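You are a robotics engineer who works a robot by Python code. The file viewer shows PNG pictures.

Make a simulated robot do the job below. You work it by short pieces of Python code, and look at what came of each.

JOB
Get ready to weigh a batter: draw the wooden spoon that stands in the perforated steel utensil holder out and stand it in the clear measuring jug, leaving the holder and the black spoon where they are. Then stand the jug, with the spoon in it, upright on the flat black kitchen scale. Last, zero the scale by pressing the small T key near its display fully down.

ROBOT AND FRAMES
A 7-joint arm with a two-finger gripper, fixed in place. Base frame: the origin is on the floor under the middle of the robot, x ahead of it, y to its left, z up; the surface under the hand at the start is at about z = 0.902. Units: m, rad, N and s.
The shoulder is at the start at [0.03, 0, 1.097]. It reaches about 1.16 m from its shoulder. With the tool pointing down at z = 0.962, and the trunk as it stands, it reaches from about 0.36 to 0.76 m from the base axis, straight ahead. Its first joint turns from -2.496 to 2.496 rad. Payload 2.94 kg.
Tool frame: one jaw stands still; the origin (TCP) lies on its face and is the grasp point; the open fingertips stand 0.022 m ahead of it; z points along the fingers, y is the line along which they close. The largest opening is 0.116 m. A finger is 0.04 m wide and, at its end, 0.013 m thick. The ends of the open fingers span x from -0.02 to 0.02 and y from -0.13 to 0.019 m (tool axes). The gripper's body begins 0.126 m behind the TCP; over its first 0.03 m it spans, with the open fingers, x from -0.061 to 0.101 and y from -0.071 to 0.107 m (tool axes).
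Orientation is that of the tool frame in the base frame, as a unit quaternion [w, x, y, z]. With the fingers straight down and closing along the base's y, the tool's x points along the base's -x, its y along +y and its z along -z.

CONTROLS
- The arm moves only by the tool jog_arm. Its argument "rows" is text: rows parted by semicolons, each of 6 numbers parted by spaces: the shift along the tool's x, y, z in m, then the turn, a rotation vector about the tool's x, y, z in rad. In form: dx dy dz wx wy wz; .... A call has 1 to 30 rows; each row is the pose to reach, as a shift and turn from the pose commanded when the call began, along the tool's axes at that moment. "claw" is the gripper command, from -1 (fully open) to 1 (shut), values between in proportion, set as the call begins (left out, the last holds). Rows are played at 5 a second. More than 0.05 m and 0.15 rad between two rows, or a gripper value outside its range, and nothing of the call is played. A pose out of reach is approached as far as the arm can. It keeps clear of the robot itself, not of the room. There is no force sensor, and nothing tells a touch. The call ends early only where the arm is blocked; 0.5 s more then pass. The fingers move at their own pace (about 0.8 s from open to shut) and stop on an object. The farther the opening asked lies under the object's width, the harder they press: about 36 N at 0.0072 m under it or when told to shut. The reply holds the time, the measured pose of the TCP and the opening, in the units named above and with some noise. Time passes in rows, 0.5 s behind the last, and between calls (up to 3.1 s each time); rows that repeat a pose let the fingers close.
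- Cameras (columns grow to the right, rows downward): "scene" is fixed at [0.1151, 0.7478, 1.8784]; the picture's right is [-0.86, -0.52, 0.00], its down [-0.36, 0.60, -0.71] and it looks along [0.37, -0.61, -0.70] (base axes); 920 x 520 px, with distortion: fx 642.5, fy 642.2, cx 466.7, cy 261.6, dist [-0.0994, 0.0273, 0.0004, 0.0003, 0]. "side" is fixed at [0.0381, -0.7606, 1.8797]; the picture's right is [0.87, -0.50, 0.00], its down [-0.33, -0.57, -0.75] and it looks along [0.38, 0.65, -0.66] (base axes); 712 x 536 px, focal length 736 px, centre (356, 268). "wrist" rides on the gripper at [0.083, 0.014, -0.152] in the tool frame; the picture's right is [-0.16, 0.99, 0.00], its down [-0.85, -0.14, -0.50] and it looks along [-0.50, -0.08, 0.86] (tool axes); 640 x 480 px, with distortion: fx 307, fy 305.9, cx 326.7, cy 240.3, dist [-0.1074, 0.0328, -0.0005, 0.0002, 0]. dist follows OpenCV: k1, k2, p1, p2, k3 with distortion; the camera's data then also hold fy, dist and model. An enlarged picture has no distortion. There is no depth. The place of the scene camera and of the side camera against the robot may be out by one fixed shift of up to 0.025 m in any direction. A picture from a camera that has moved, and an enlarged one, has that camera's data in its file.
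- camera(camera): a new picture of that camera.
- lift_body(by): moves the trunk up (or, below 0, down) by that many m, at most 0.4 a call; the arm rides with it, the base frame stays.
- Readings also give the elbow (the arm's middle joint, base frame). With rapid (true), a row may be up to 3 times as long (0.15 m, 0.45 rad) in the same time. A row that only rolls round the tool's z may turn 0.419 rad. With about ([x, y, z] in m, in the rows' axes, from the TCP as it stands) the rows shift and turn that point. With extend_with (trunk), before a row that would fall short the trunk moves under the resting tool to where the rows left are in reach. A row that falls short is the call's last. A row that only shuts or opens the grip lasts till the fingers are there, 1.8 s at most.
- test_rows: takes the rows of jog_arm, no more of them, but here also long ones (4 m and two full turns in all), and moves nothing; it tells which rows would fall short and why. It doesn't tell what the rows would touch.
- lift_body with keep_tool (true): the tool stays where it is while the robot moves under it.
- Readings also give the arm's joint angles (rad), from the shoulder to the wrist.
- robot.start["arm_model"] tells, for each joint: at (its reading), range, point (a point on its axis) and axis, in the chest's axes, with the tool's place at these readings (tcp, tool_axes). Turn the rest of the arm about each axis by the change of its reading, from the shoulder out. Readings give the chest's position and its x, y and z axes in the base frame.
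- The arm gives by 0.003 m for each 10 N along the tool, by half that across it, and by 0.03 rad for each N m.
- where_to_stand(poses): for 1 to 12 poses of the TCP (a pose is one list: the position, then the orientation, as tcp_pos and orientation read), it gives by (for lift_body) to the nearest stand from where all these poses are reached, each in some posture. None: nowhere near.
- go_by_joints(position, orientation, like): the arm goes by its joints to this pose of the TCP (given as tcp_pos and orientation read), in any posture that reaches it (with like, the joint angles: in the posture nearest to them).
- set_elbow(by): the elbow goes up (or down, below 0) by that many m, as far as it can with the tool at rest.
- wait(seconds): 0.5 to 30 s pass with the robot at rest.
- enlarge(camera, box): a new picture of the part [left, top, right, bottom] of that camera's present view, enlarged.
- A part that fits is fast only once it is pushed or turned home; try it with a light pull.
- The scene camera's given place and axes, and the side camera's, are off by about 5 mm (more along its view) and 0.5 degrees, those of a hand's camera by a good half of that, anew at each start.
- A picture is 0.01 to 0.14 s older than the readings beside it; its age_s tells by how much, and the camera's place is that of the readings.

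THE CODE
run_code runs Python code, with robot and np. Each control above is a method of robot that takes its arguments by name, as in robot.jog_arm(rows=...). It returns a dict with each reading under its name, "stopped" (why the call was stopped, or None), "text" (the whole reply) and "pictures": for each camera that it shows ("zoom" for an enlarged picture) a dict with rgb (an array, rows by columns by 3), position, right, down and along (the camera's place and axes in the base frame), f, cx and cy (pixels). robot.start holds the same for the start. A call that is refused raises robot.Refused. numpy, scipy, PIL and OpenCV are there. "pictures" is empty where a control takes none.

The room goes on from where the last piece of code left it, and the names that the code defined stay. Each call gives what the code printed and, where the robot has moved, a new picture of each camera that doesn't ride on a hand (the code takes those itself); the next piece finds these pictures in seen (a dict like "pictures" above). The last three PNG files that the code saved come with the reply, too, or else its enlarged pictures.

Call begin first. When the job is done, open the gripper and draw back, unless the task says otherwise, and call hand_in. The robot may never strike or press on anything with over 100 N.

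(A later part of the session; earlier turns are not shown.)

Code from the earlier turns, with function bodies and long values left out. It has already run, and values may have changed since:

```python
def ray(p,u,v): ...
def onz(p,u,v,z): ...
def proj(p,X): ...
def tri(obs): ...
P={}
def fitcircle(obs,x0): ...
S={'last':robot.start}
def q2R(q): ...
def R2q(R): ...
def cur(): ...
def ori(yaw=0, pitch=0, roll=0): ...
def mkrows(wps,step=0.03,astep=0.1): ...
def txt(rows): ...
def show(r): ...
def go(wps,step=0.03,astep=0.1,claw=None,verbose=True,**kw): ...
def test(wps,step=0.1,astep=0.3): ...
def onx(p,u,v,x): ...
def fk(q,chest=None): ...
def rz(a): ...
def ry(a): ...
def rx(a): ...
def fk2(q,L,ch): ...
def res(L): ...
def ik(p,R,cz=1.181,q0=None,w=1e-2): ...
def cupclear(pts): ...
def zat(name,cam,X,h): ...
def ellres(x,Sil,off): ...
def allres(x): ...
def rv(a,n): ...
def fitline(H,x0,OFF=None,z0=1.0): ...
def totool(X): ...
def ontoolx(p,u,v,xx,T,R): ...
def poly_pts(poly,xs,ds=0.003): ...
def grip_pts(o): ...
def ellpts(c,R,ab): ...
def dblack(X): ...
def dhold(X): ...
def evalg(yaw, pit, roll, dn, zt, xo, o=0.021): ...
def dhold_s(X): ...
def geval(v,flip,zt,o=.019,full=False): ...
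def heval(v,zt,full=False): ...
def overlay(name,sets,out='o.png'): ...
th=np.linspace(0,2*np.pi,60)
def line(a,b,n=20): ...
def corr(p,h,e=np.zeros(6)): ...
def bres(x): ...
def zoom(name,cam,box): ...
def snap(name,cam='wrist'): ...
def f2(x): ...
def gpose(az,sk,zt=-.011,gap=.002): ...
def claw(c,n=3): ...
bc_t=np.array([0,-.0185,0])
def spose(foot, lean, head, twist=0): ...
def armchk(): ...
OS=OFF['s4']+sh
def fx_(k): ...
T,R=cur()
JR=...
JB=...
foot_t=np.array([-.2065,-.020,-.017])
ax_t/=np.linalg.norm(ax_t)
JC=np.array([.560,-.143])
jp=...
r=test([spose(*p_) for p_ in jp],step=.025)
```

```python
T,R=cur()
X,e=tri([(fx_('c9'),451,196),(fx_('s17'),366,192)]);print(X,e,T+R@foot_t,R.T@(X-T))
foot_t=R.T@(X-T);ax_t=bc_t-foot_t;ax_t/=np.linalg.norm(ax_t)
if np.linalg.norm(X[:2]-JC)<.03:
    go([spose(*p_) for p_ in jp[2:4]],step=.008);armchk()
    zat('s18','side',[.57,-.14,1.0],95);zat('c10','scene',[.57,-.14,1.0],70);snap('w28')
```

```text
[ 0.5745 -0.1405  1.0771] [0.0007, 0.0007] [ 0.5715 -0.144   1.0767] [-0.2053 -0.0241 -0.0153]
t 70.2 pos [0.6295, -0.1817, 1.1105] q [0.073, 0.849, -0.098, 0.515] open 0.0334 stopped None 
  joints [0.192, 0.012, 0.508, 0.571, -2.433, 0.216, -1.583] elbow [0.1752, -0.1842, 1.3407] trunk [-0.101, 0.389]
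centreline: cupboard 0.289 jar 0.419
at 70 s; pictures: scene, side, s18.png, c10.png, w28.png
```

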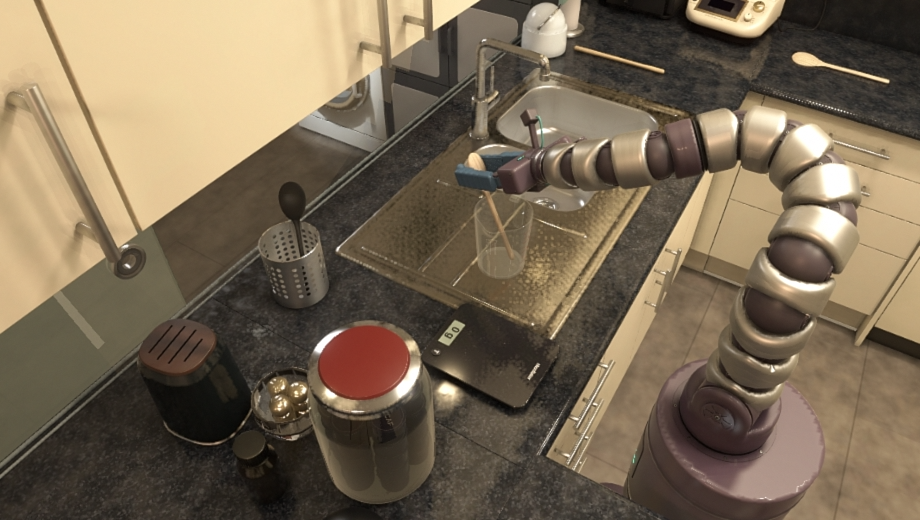

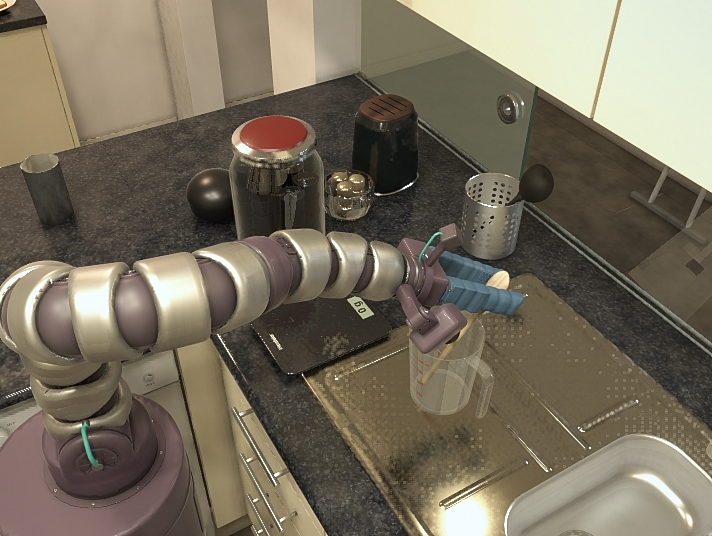

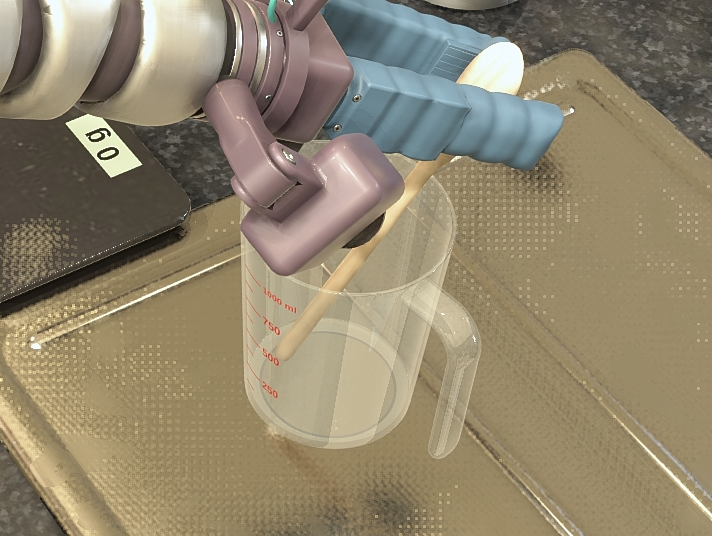

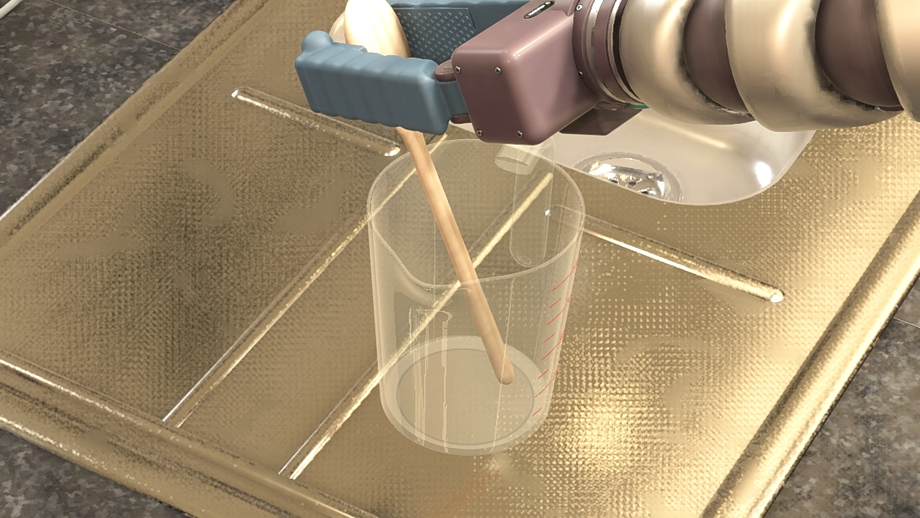

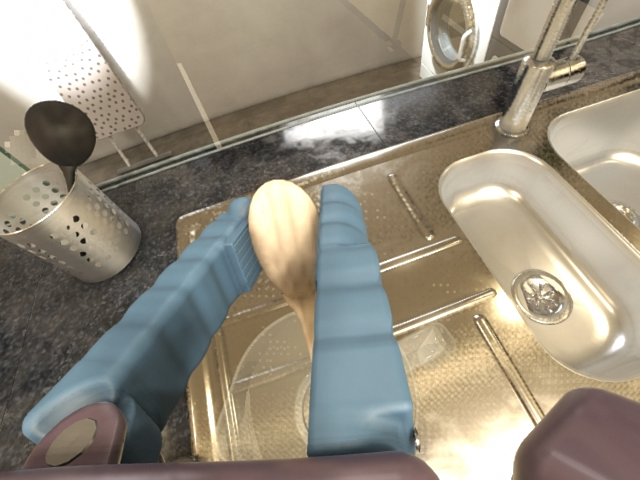

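```python
T,R=cur()
X,e=tri([(fx_('c10'),508,380),(fx_('s18'),283,358)]);print(X,e,T+R@foot_t,R.T@(X-T))
foot_t=R.T@(X-T);ax_t=bc_t-foot_t;ax_t/=np.linalg.norm(ax_t)
print('base',fitcircle([(fx_('s18'),[(245,390),(265,425),(300,445),(330,449),(370,440),(405,410)]),(fx_('c10'),[(381,405),(400,435),(430,451),(465,456),(505,449),(535,428)])],[.56,-.14,.9,.05]))
go([spose([.527,-.134,.910],29.5,-15,0)],step=.003)
zat('s19','side',[.57,-.14,1.0],95);zat('c11','scene',[.57,-.14,1.0],70);snap('w29')
```

```text
[ 0.5315 -0.1362  0.9342] [0.0, 0.0] [ 0.5296 -0.1362  0.9347] [-0.2048 -0.0246 -0.0135]
base (array([ 0.5615, -0.1425,  0.9009,  0.0494]), np.float64(0.0019596412767048724))
t 72.8 pos [0.6309, -0.1806, 1.0809] q [0.075, 0.857, -0.098, 0.501] open 0.0334 stopped None 
  joints [0.199, 0.028, 0.517, 0.578, -2.487, 0.223, -1.555] elbow [0.1849, -0.1902, 1.3279] trunk [-0.101, 0.389]
at 73 s; pictures: scene, side, s19.png, c11.png, w29.png
```

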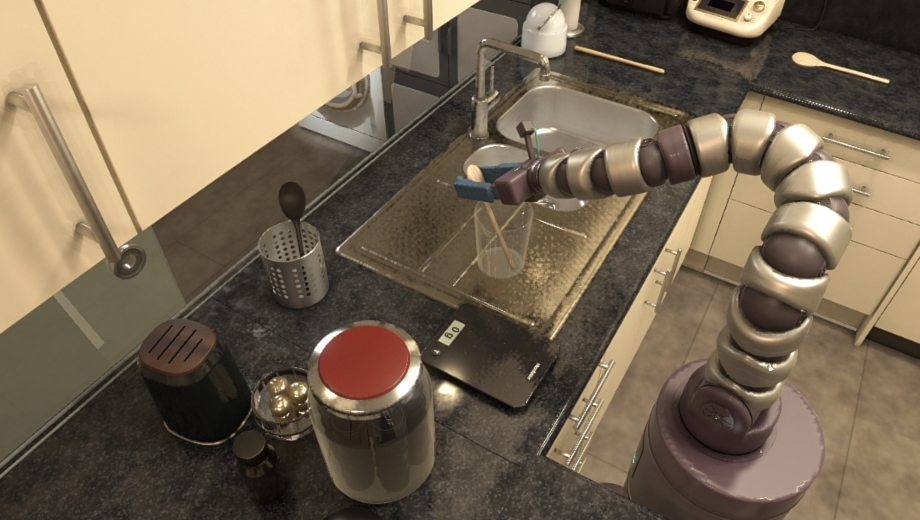

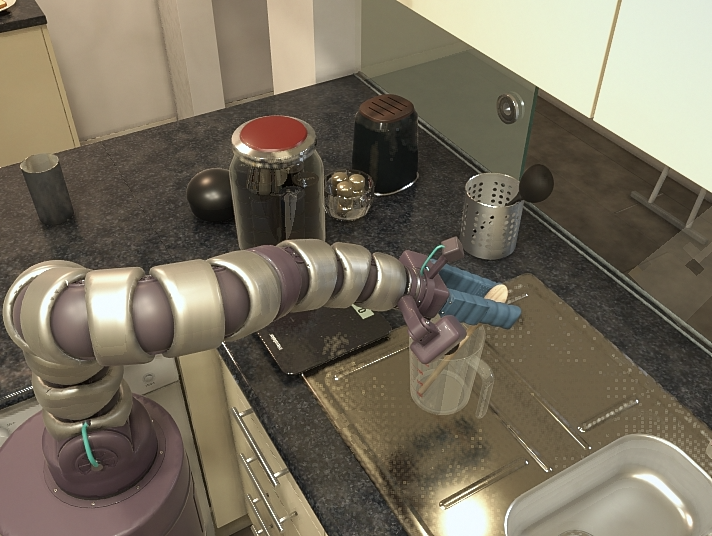

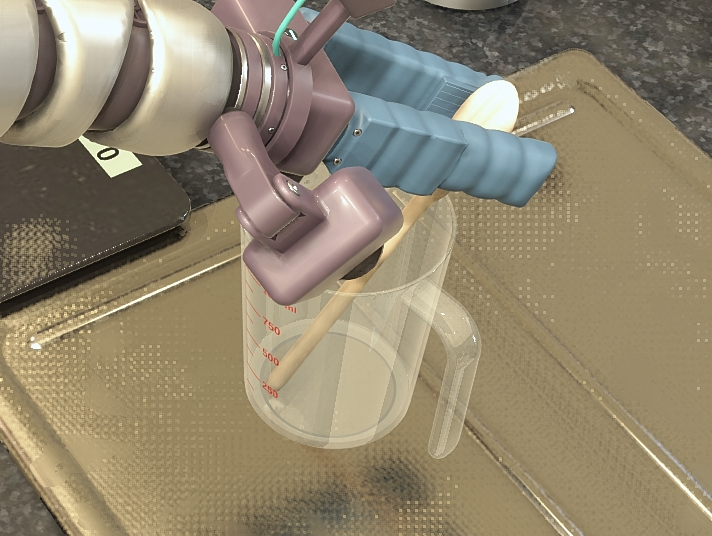

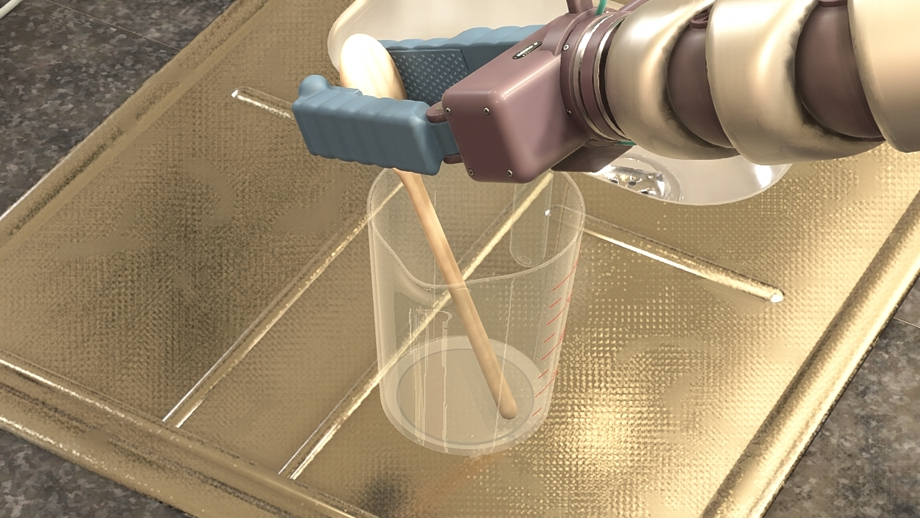

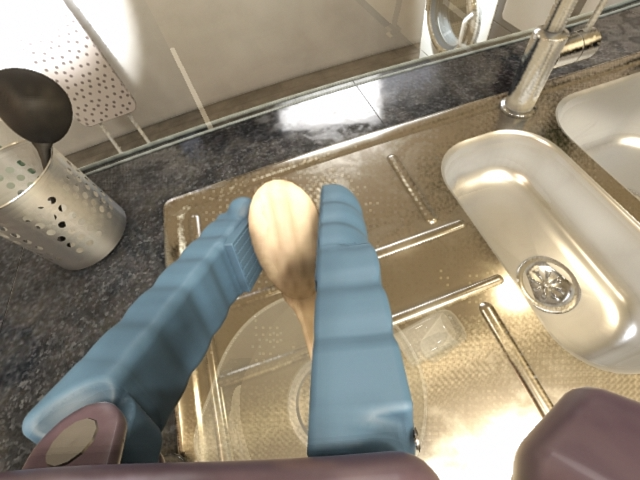

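```python
T,R=cur()
X,e=tri([(fx_('c11'),510,414),(fx_('s19'),272,388)]);print(X,e,T+R@foot_t,R.T@(X-T))
if X[2]>0.909: go([(T-[0,0,X[2]-0.908],R)],step=.002)
claw(0.25);claw(0.0)
zat('s20','side',[.57,-.14,1.0],95);zat('c12','scene',[.57,-.14,1.0],70);snap('w30')
```

```text
[ 0.5273 -0.135   0.9091] [0.001, 0.001] [ 0.5274 -0.1347  0.9079] [-0.2038 -0.0243 -0.0141]
t 73.1 pos [0.6309, -0.1806, 1.081] q [0.075, 0.856, -0.097, 0.502] open 0.0334 stopped None 
  joints [0.199, 0.028, 0.517, 0.578, -2.487, 0.223, -1.555] elbow [0.1849, -0.1902, 1.3279] trunk [-0.101, 0.389]
t 74.1 pos [0.631, -0.1801, 1.0804] q [0.074, 0.857, -0.098, 0.501] open 0.0436 stopped None 
  joints [0.197, 0.03, 0.517, 0.578, -2.487, 0.223, -1.553] elbow [0.1849, -0.1902, 1.3279] trunk [-0.101, 0.389]
t 75.1 pos [0.6309, -0.1806, 1.0805] q [0.074, 0.857, -0.098, 0.5] open 0.0575 stopped None 
  joints [0.199, 0.03, 0.513, 0.578, -2.482, 0.222, -1.555] elbow [0.1867, -0.1878, 1.3283] trunk [-0.101, 0.389]
at 75 s; pictures: scene, side, s20.png, c12.png, w30.png
```

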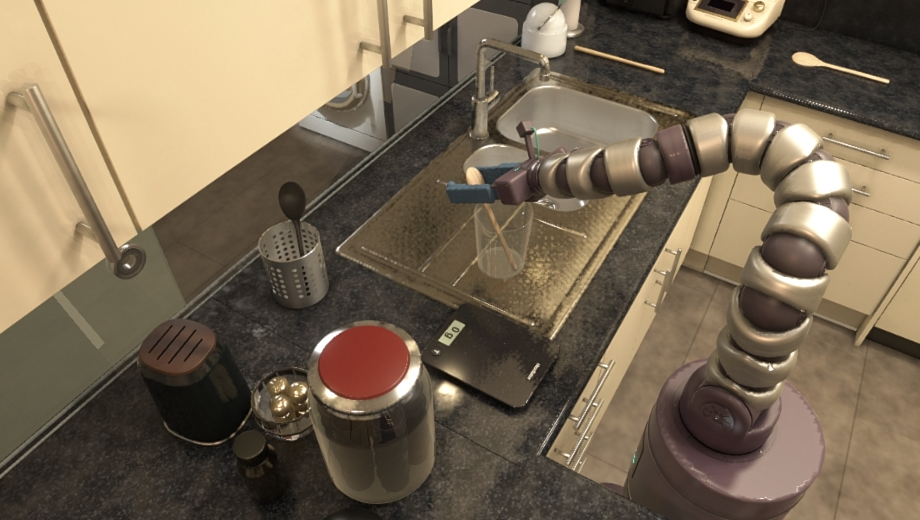

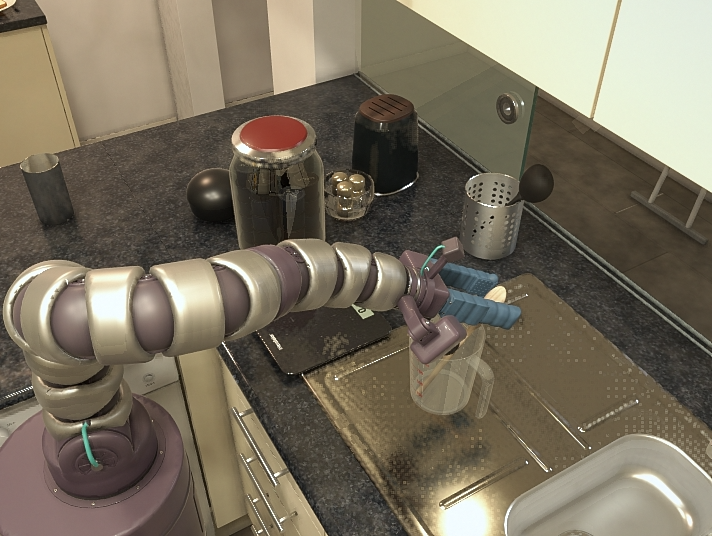

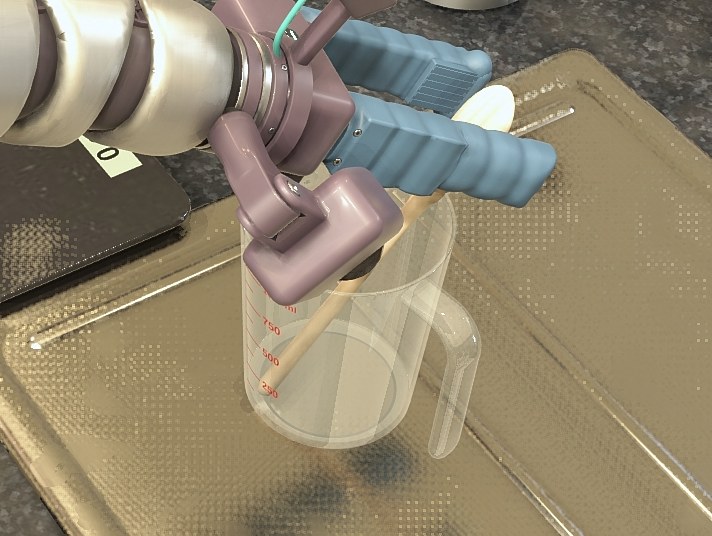

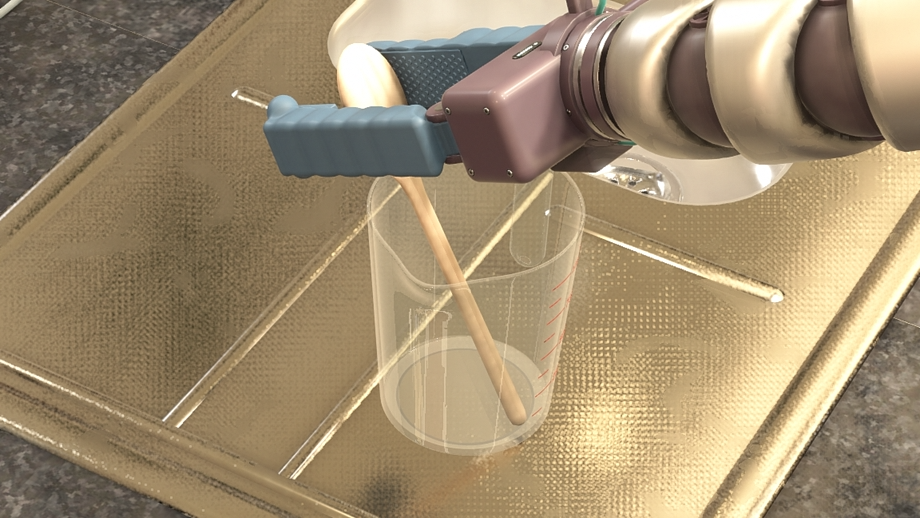

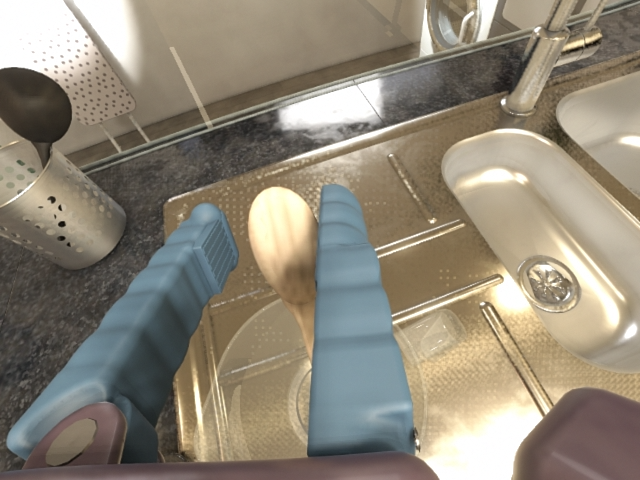

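```python
T,R=cur()
go([(T+.007*R[:,1],R),(T+.007*R[:,1]+[-.01,0,.07],R),([.62,-.17,1.21],R)],step=.01)
zat('s21','side',[.57,-.14,1.0],95);zat('c13','scene',[.57,-.14,1.0],70);snap('w31')
for cz in (1.0,1.1,1.18):
    for p_ in ([.503,-.143,1.13],[.503,-.143,1.02],[.503,-.143,1.08],[.43,.145,1.1],[.43,.145,1.04],[.385,.087,1.04]):
        q,e,pts=ik(np.array(p_),ori(0,0,90),cz,q0=[.2,.1,0,.4,0,.45,1.5]);print(cz,p_,q,round(e,4),round(cupclear(pts),3))
```

```text
t 78.7 pos [0.62, -0.1685, 1.2112] q [0.075, 0.858, -0.099, 0.498] open 0.0575 stopped None 
  joints [0.105, -0.024, 0.264, 0.503, -1.51, 0.136, -2.065] elbow [0.1515, -0.1135, 1.4386] trunk [-0.101, 0.389]
1.0 [0.503, -0.143, 1.13] [ 0.2597  0.1387  0.0201  0.2358 -0.0377  0.5939  1.2869] 0.0 0.109
1.0 [0.503, -0.143, 1.02] [ 0.2586  0.1363  0.0291  0.341  -0.0546  0.456   1.3   ] 0.0 0.163
1.0 [0.503, -0.143, 1.08] [ 0.2579  0.1328  0.0248  0.2897 -0.0457  0.5281  1.293 ] 0.0 0.133
1.0 [0.43, 0.145, 1.1] [-0.2133  0.0602 -0.0992  0.3497  0.1951  0.5196  1.8178] 0.0 0.186
1.0 [0.43, 0.145, 1.04] [-0.2417  0.0644 -0.1002  0.403   0.2021  0.4456  1.804 ] 0.0 0.211
1.0 [0.385, 0.087, 1.04] [-0.1765  0.0086 -0.0749  0.4632  0.157   0.4221  1.7038] 0.0 0.251
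1.1 [0.503, -0.143, 1.13] [ 0.2583  0.135   0.0285  0.3333 -0.0531  0.4676  1.2989] 0.0 0.107
1.1 [0.503, -0.143, 1.02] [ 0.2622  0.1637  0.0342  0.4022 -0.0698  0.3473  1.3116] 0.0 0.156
1.1 [0.503, -0.143, 1.08] [ 0.2599  0.1443  0.0315  0.3689 -0.0605  0.411   1.3046] 0.0 0.125
1.1 [0.43, 0.145, 1.1] [-0.2594  0.073  -0.0985  0.433   0.207   0.3979  1.7964] 0.0 0.184
1.1 [0.43, 0.145, 1.04] [-0.2822  0.0939 -0.0935  0.4702  0.2159  0.3284  1.7849] 0.0 0.203
1.1 [0.385, 0.087, 1.04] [-0.2121  0.0424 -0.0628  0.5325  0.1608  0.2965  1.6971] 0.0 0.242
1.18 [0.503, -0.143, 1.13] [ 0.261   0.1529  0.0329  0.3868 -0.0651  0.3786  1.308 ] 0.0 0.105
1.18 [0.503, -0.143, 1.02] [ 0.2652  0.2021  0.0363  0.4319 -0.0826  0.2694  1.3213] 0.0 0.146
1.18 [0.503, -0.143, 1.08] [ 0.263   0.172   0.0349  0.4112 -0.073   0.327   1.314 ] 0.0 0.12
1.18 [0.43, 0.145, 1.1] [-0.2886  0.1029 -0.0912  0.4806  0.2194  0.3057  1.7806] 0.0 0.181
1.18 [0.43, 0.145, 1.04] [-0.3043  0.136  -0.0826  0.5055  0.2312  0.2399  1.766 ] 0.0 0.198
1.18 [0.385, 0.087, 1.04] [-0.2279  0.0907 -0.0492  0.5701  0.1698  0.1982  1.6842] 0.0 0.236
at 79 s; pictures: scene, side, s21.png, c13.png, w31.png
```

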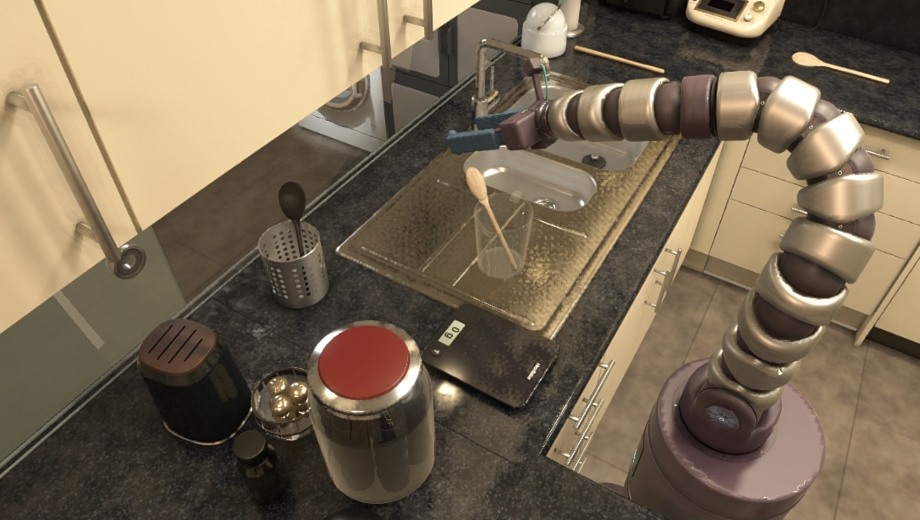

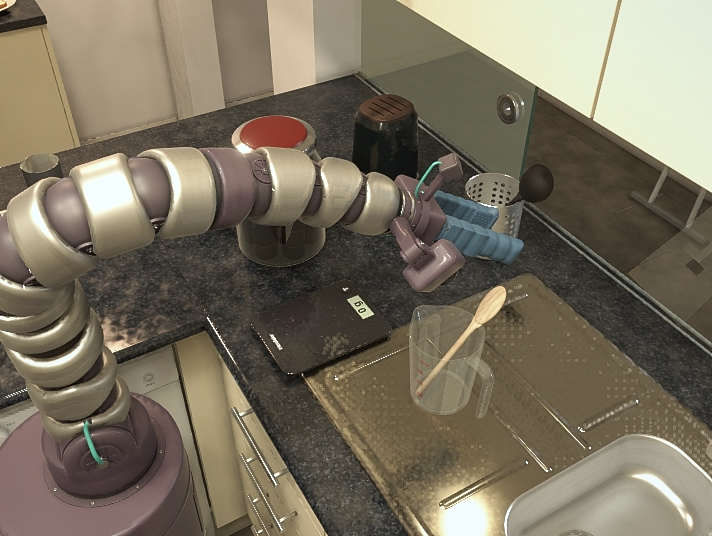

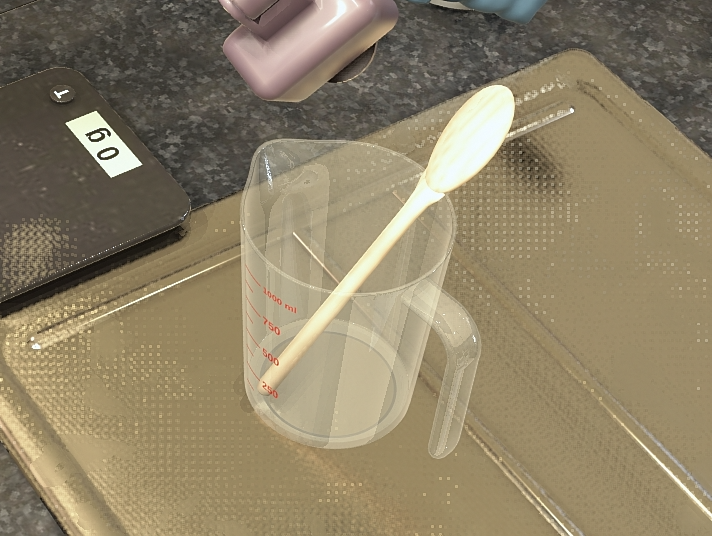

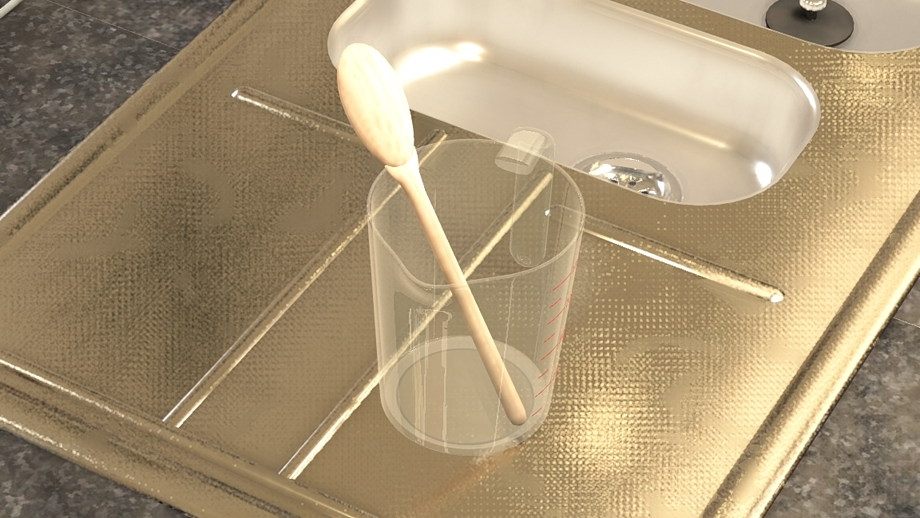

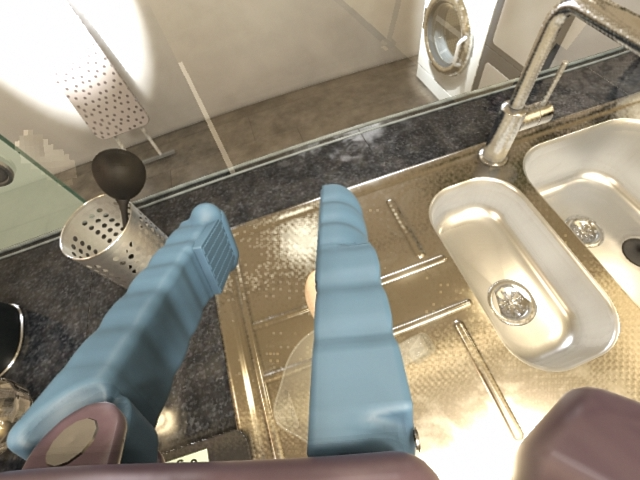

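```python
W=[([.53,-.13,1.19],ori(-12,35,-180)),([.50,-.12,1.18],ori(-12,30,-90)),([.49,-.11,1.17],ori(-10,20,0)),([.46,-.10,1.15],ori(0,0,90))]
r=test(W,step=.03,astep=.3)
if 'every' in r['text']:
    for w in W:
        go([w],step=.015,astep=.12);armchk()
    snap('w32')
```

```text
would fall short: row 17, 18, 19, 20, 21 (row 17: joint 3, 7 at its end (1 is at the shoulder); short by 0.003 m and 2.374 rad; another posture of the arm reaches the last pose; with extend_with the robot looks for a place from which the rows are in reach)
at 79 s; pictures: scene, side
```

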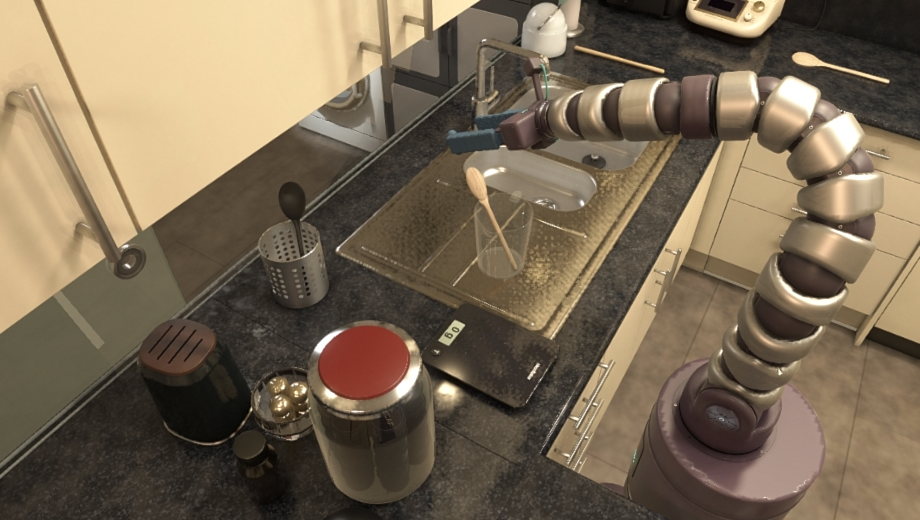

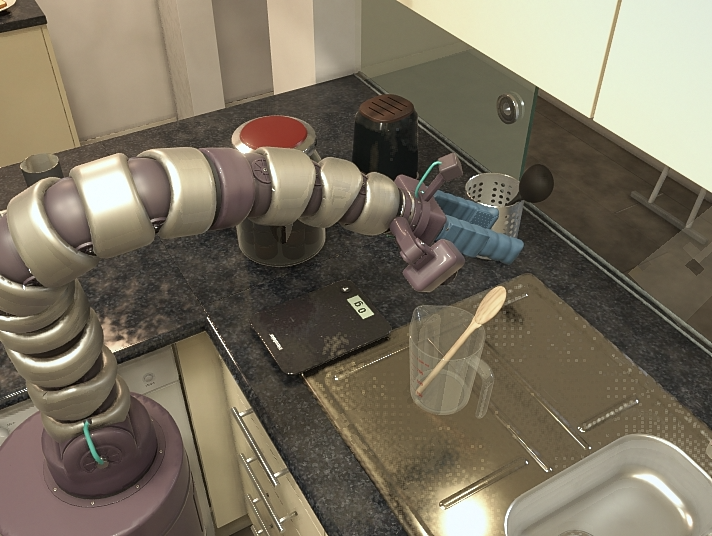

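```python
W=[([.57,-.14,1.20],ori(-14,45,-120)),([.52,-.12,1.18],ori(-12,30,-50)),([.49,-.11,1.17],ori(-10,18,20)),([.46,-.10,1.15],ori(0,0,90))]
for w in W:
    r=test([w],step=.015,astep=.12)
    if 'every' not in r['text']:break
    go([w],step=.015,astep=.12);armchk()
snap('w32')
```

```text
every row is in reach
t 81.2 pos [0.5692, -0.1414, 1.2007] q [-0.152, 0.736, -0.557, 0.353] open 0.0575 stopped None 
  joints [-0.113, -0.052, 0.347, 0.445, -1.131, 0.297, -1.435] elbow [0.1417, -0.1322, 1.4419] trunk [-0.101, 0.389]
centreline: cupboard 0.196 jar 0.418
every row is in reach
t 83.8 pos [0.5201, -0.1194, 1.1786] q [0.222, -0.316, 0.913, -0.133] open 0.0575 stopped None 
  joints [-0.113, -0.033, 0.272, 0.403, -0.731, 0.38, -0.494] elbow [0.1452, -0.1091, 1.4632] trunk [-0.101, 0.389]
centreline: cupboard 0.198 jar 0.398
every row is in reach
t 86.4 pos [0.4908, -0.1105, 1.1708] q [0.155, 0.256, 0.954, 0.014] open 0.0575 stopped None 
  joints [0.007, 0.01, 0.161, 0.356, -0.36, 0.456, 0.475] elbow [0.1698, -0.08, 1.4792] trunk [-0.101, 0.389]
centreline: cupboard 0.183 jar 0.39
every row is in reach
t 88.9 pos [0.4598, -0.1006, 1.1495] q [0.001, 0.707, 0.707, 0.0] open 0.0575 stopped None 
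  joints [0.154, 0.08, 0.045, 0.29, -0.091, 0.578, 1.381] elbow [0.2346, -0.0561, 1.4771] trunk [-0.101, 0.389]
centreline: cupboard 0.14 jar 0.383
at 89 s; pictures: scene, side, w32.png
```

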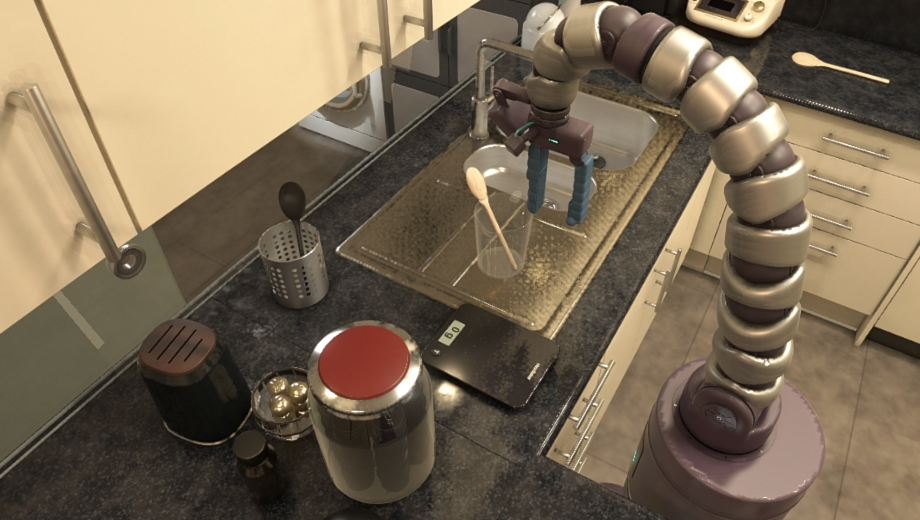

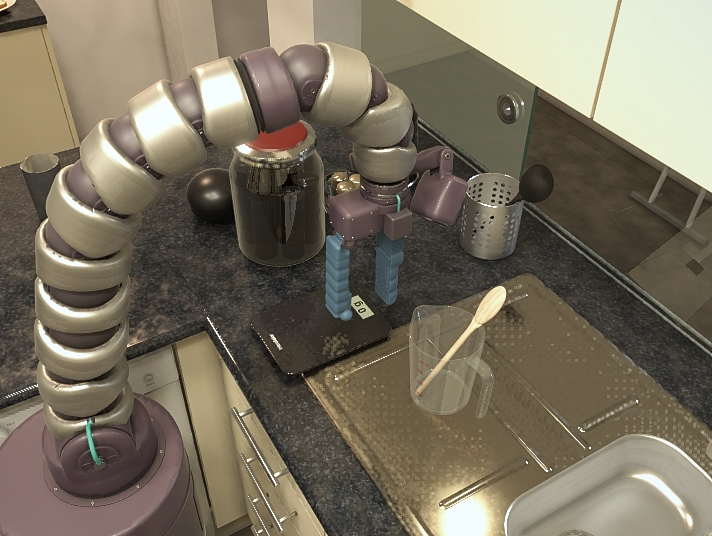

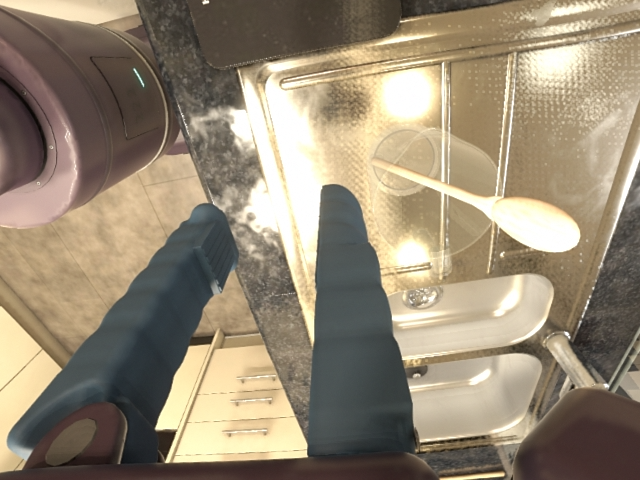

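```python
zat('w33','wrist',[.56,-.143,1.0],95)
go([([.44,0.0,1.12],ori(0,0,90))],step=.02);snap('w34');zat('w35','wrist',[.45,.09,.92],110)
```

```text
t 91.2 pos [0.4396, 0.0003, 1.12] q [0.001, 0.707, 0.708, -0.001] open 0.0575 stopped None 
  joints [0.031, 0.047, -0.024, 0.354, 0.045, 0.527, 1.546] elbow [0.2181, 0.005, 1.475] trunk [-0.101, 0.389]
at 91 s; pictures: scene, side, w33.png, w34.png, w35.png
```

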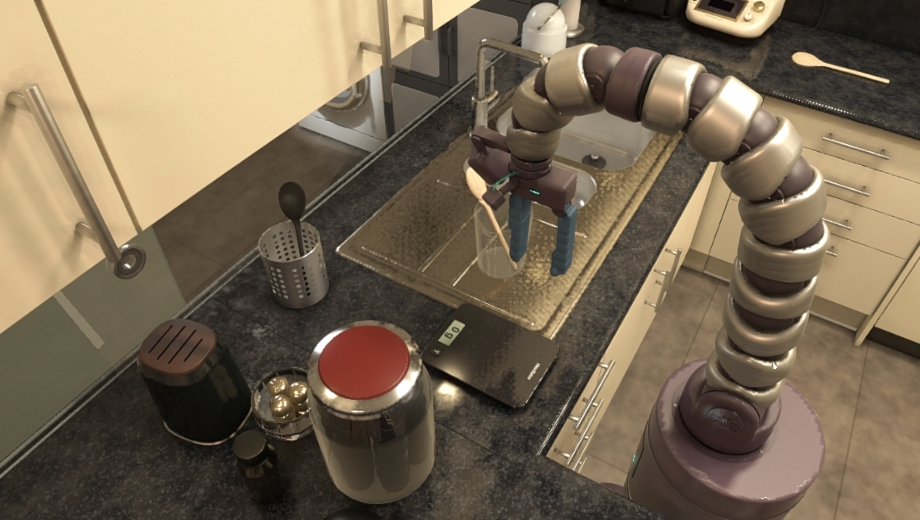

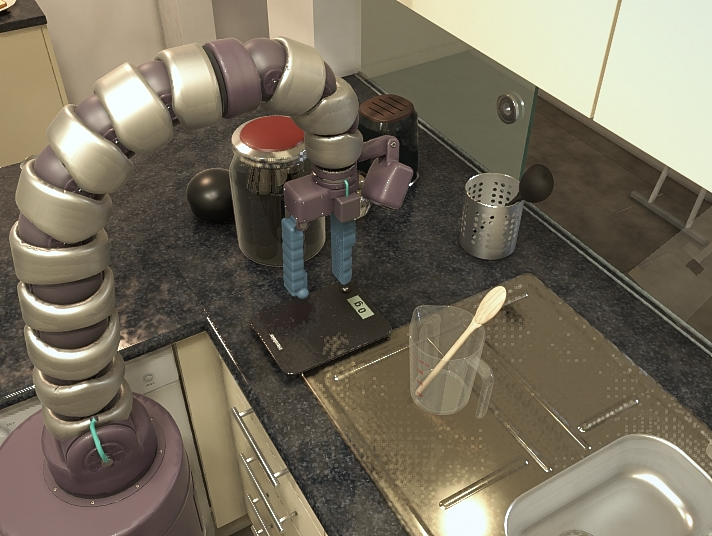

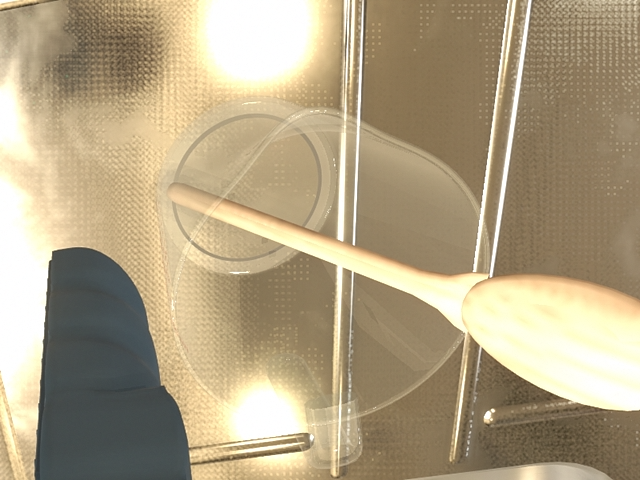

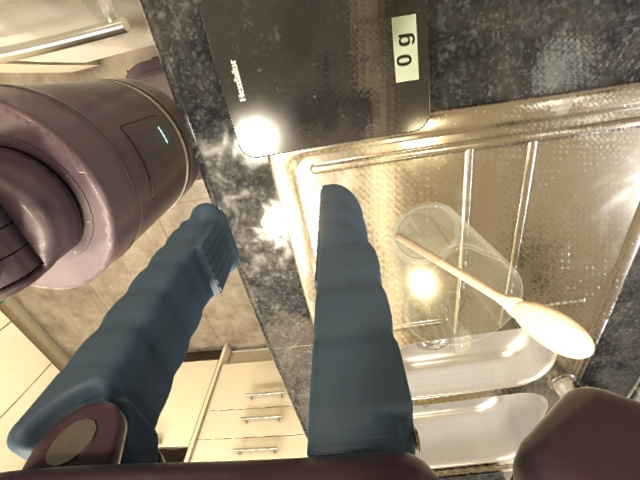

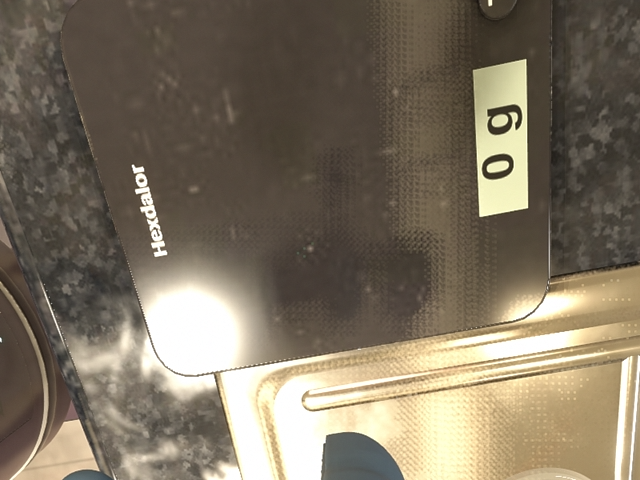

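```python
go([([.50,0.07,1.04],ori(0,0,90))],step=.02);armchk();zat('w36','wrist',[.538,.141,.92],45)
go([([.44,0.02,1.04],ori(0,0,45))],step=.02);armchk();zat('w37','wrist',[.538,.141,.92],45);snap('w38')
```

```text
t 93.1 pos [0.502, 0.0707, 1.0398] q [0.002, 0.706, 0.708, -0.003] open 0.0575 stopped None 
  joints [-0.061, 0.115, -0.075, 0.353, 0.136, 0.463, 1.658] elbow [0.2862, 0.0559, 1.4301] trunk [-0.101, 0.389]
centreline: cupboard 0.154 jar 0.21
t 95.2 pos [0.4398, 0.0203, 1.0402] q [-0.001, 0.386, 0.922, 0.005] open 0.0575 stopped None 
  joints [-0.115, 0.049, 0.077, 0.428, -0.148, 0.428, 0.925] elbow [0.235, -0.0117, 1.4474] trunk [-0.101, 0.389]
centreline: cupboard 0.204 jar 0.267
at 95 s; pictures: scene, side, w36.png, w37.png, w38.png
```

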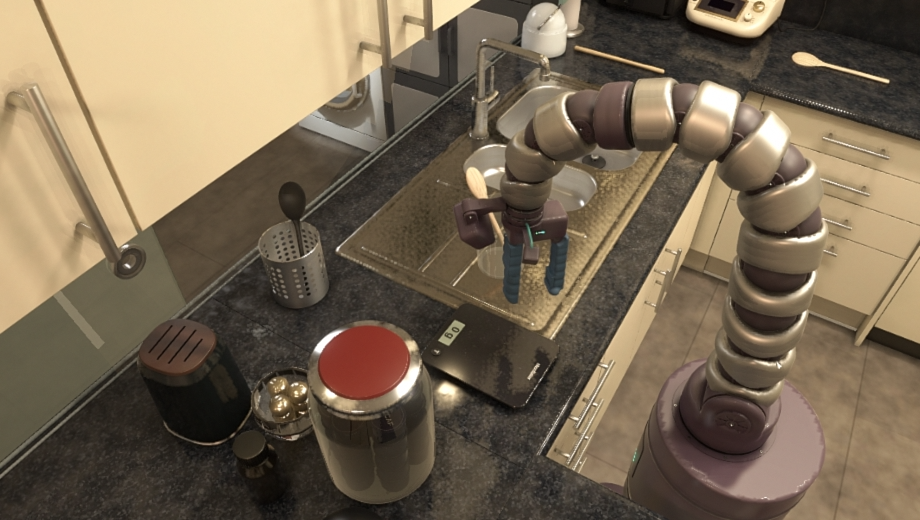

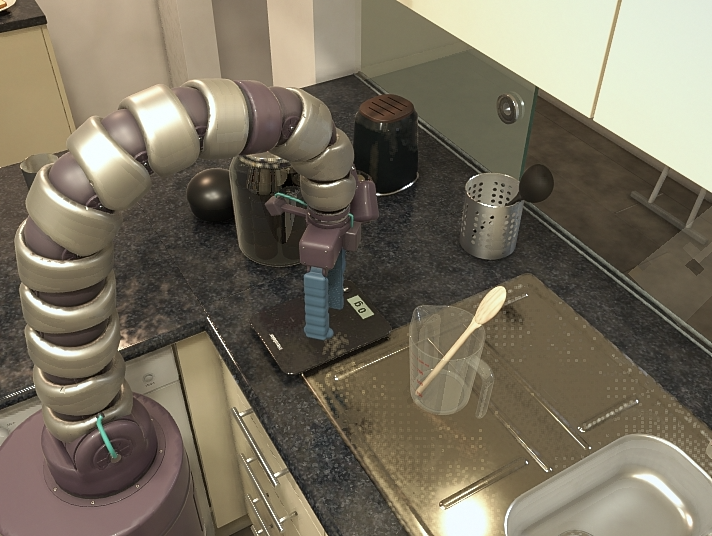

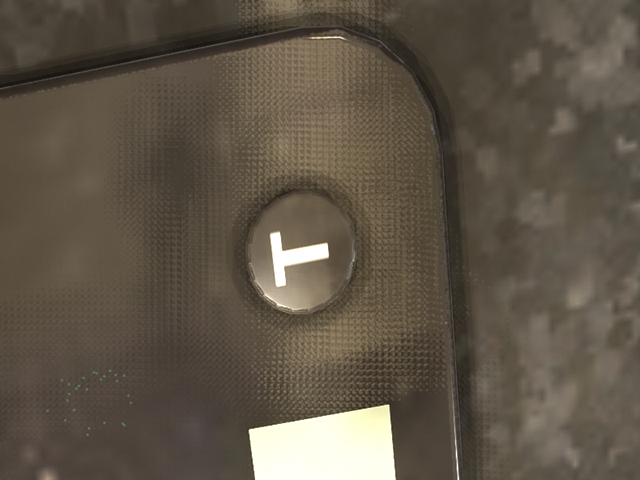

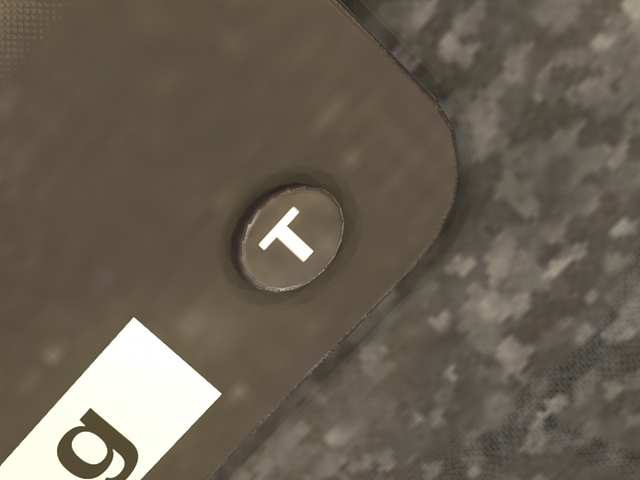

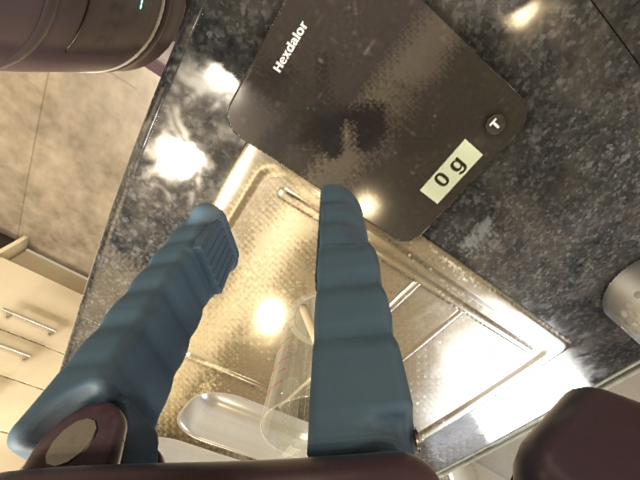

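```python
print('key',tri([(P['w36'],301,251),(P['w37'],294,238),(P['w2'],365,378)]),tri([(P['w36'],301,251),(P['w37'],294,238)]))
print('T foot',tri([(P['w36'],328,251),(P['w37'],309,257)]))
print('disp c1',tri([(P['w36'],249,430),(P['w37'],134,318),(P['w35'],473,69)]))
print('disp c2',tri([(P['w36'],389,405),(P['w37'],221,394),(P['w35'],527,59)]))
print('key dia',np.linalg.norm(onz(P['w36'],249,258,.922)-onz(P['w36'],355,243,.922)))
for k,uvs in (('w35',[(63,40),(155,345),(200,375),(510,321),(550,280),(552,20)]),('w36',[(0,97),(300,38),(440,160),(457,470)])):
    for uv in uvs:print(k,uv,onz(P[k],*uv,.92))
JW=[(P['w33'],[(171,310),(185,360),(225,400),(290,418),(360,412),(420,385),(490,255),(475,200),(435,160),(176,268)]),(P['w3'],[(197,270),(205,215),(230,178),(215,345),(400,393),(450,360)])]
print('rim wrist',fitcircle(JW,[.56,-.14,1.05,.059]))
print('rim all',fitcircle(JW+JR,[.56,-.14,1.05,.059]))
print('floor wrist',fitcircle([(P['w33'],[(176,190),(195,135),(250,114),(305,140),(321,180),(300,235),(245,260),(195,243)]),(P['w3'],[(248,150),(270,105),(325,84),(380,105),(400,155),(380,208),(345,230)])],[.55,-.14,.91,.045]))
print('spoon tip',tri([(fx_('c13'),350,45),(fx_('s21'),505,87),(P['w32'],578,240)]))
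```

```text
key (array([0.5351, 0.1393, 0.9229]), [0.0003, 0.0007, 0.0005]) (array([0.5355, 0.1393, 0.9209]), [0.0, 0.0])
T foot (array([0.5398, 0.1386, 0.9219]), [0.0001, 0.0001])
disp c1 (array([0.5242, 0.1142, 0.9195]), [0.0007, 0.0007, 0.0014])
disp c2 (array([0.5485, 0.114 , 0.9187]), [0.0009, 0.0007, 0.0015])
key dia 0.0170762187658058
w35 (63, 40) [0.3452 0.1558 0.92  ]
w35 (155, 345) [0.3443 0.0214 0.92  ]
w35 (200, 375) [0.3644 0.0011 0.92  ]
w35 (510, 321) [0.539  0.0012 0.92  ]
w35 (550, 280) [0.5603 0.0185 0.92  ]
w35 (552, 20) [0.5607 0.1262 0.92  ]
w36 (0, 97) [0.4922 0.1678 0.92  ]
w36 (300, 38) [0.5389 0.1675 0.92  ]
w36 (440, 160) [0.5587 0.1481 0.92  ]
w36 (457, 470) [0.5581 0.1017 0.92  ]
rim wrist (array([ 0.5549, -0.1451,  1.0485,  0.0587]), np.float64(0.002100845033059219))
rim all (array([ 0.5582, -0.1446,  1.0464,  0.059 ]), np.float64(0.006032959080157919))
floor wrist (array([ 0.5547, -0.1443,  0.9084,  0.0402]), np.float64(0.0025175476269483354))
spoon tip (array([ 0.6476, -0.1588,  1.1117]), [0.0028, 0.0022, 0.0038])
at 95 s; pictures: none, as the robot has not moved
```

```python
JC=np.array([.5555,-.1448]);JZ=1.048
Rj=ori(0,3,90);Tj=np.array([JC[0]-.0485,JC[1],1.02])
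go([([.44,0.0,1.10],ori(0,0,60)),([.48,-.1,1.10],Rj),(Tj+[0,0,.08],Rj),(Tj+[0,0,.058],Rj)],step=.015,astep=.1,claw=0.45);armchk();print(Tj)
zat('w39','wrist',[.535,-.145,1.04],130)
jr=np.c_[JC[0]+.0587*np.cos(th),JC[1]+.0587*np.sin(th),np.full(60,JZ)]
overlay('w39',[(jr,(255,0,0))])
zat('s22','side',[.55,-.14,1.04],95)
```

```text
t 99.4 pos [0.5049, -0.145, 1.0771] q [0.021, 0.705, 0.709, 0.018] open 0.0318 stopped None 
  joints [0.201, 0.115, 0.075, 0.318, -0.133, 0.489, 1.321] elbow [0.2739, -0.0909, 1.4417] trunk [-0.101, 0.389]
centreline: cupboard 0.146 jar 0.423
[ 0.507  -0.1448  1.02  ]
at 99 s; pictures: scene, side, w39.png, o.png, s22.png
```

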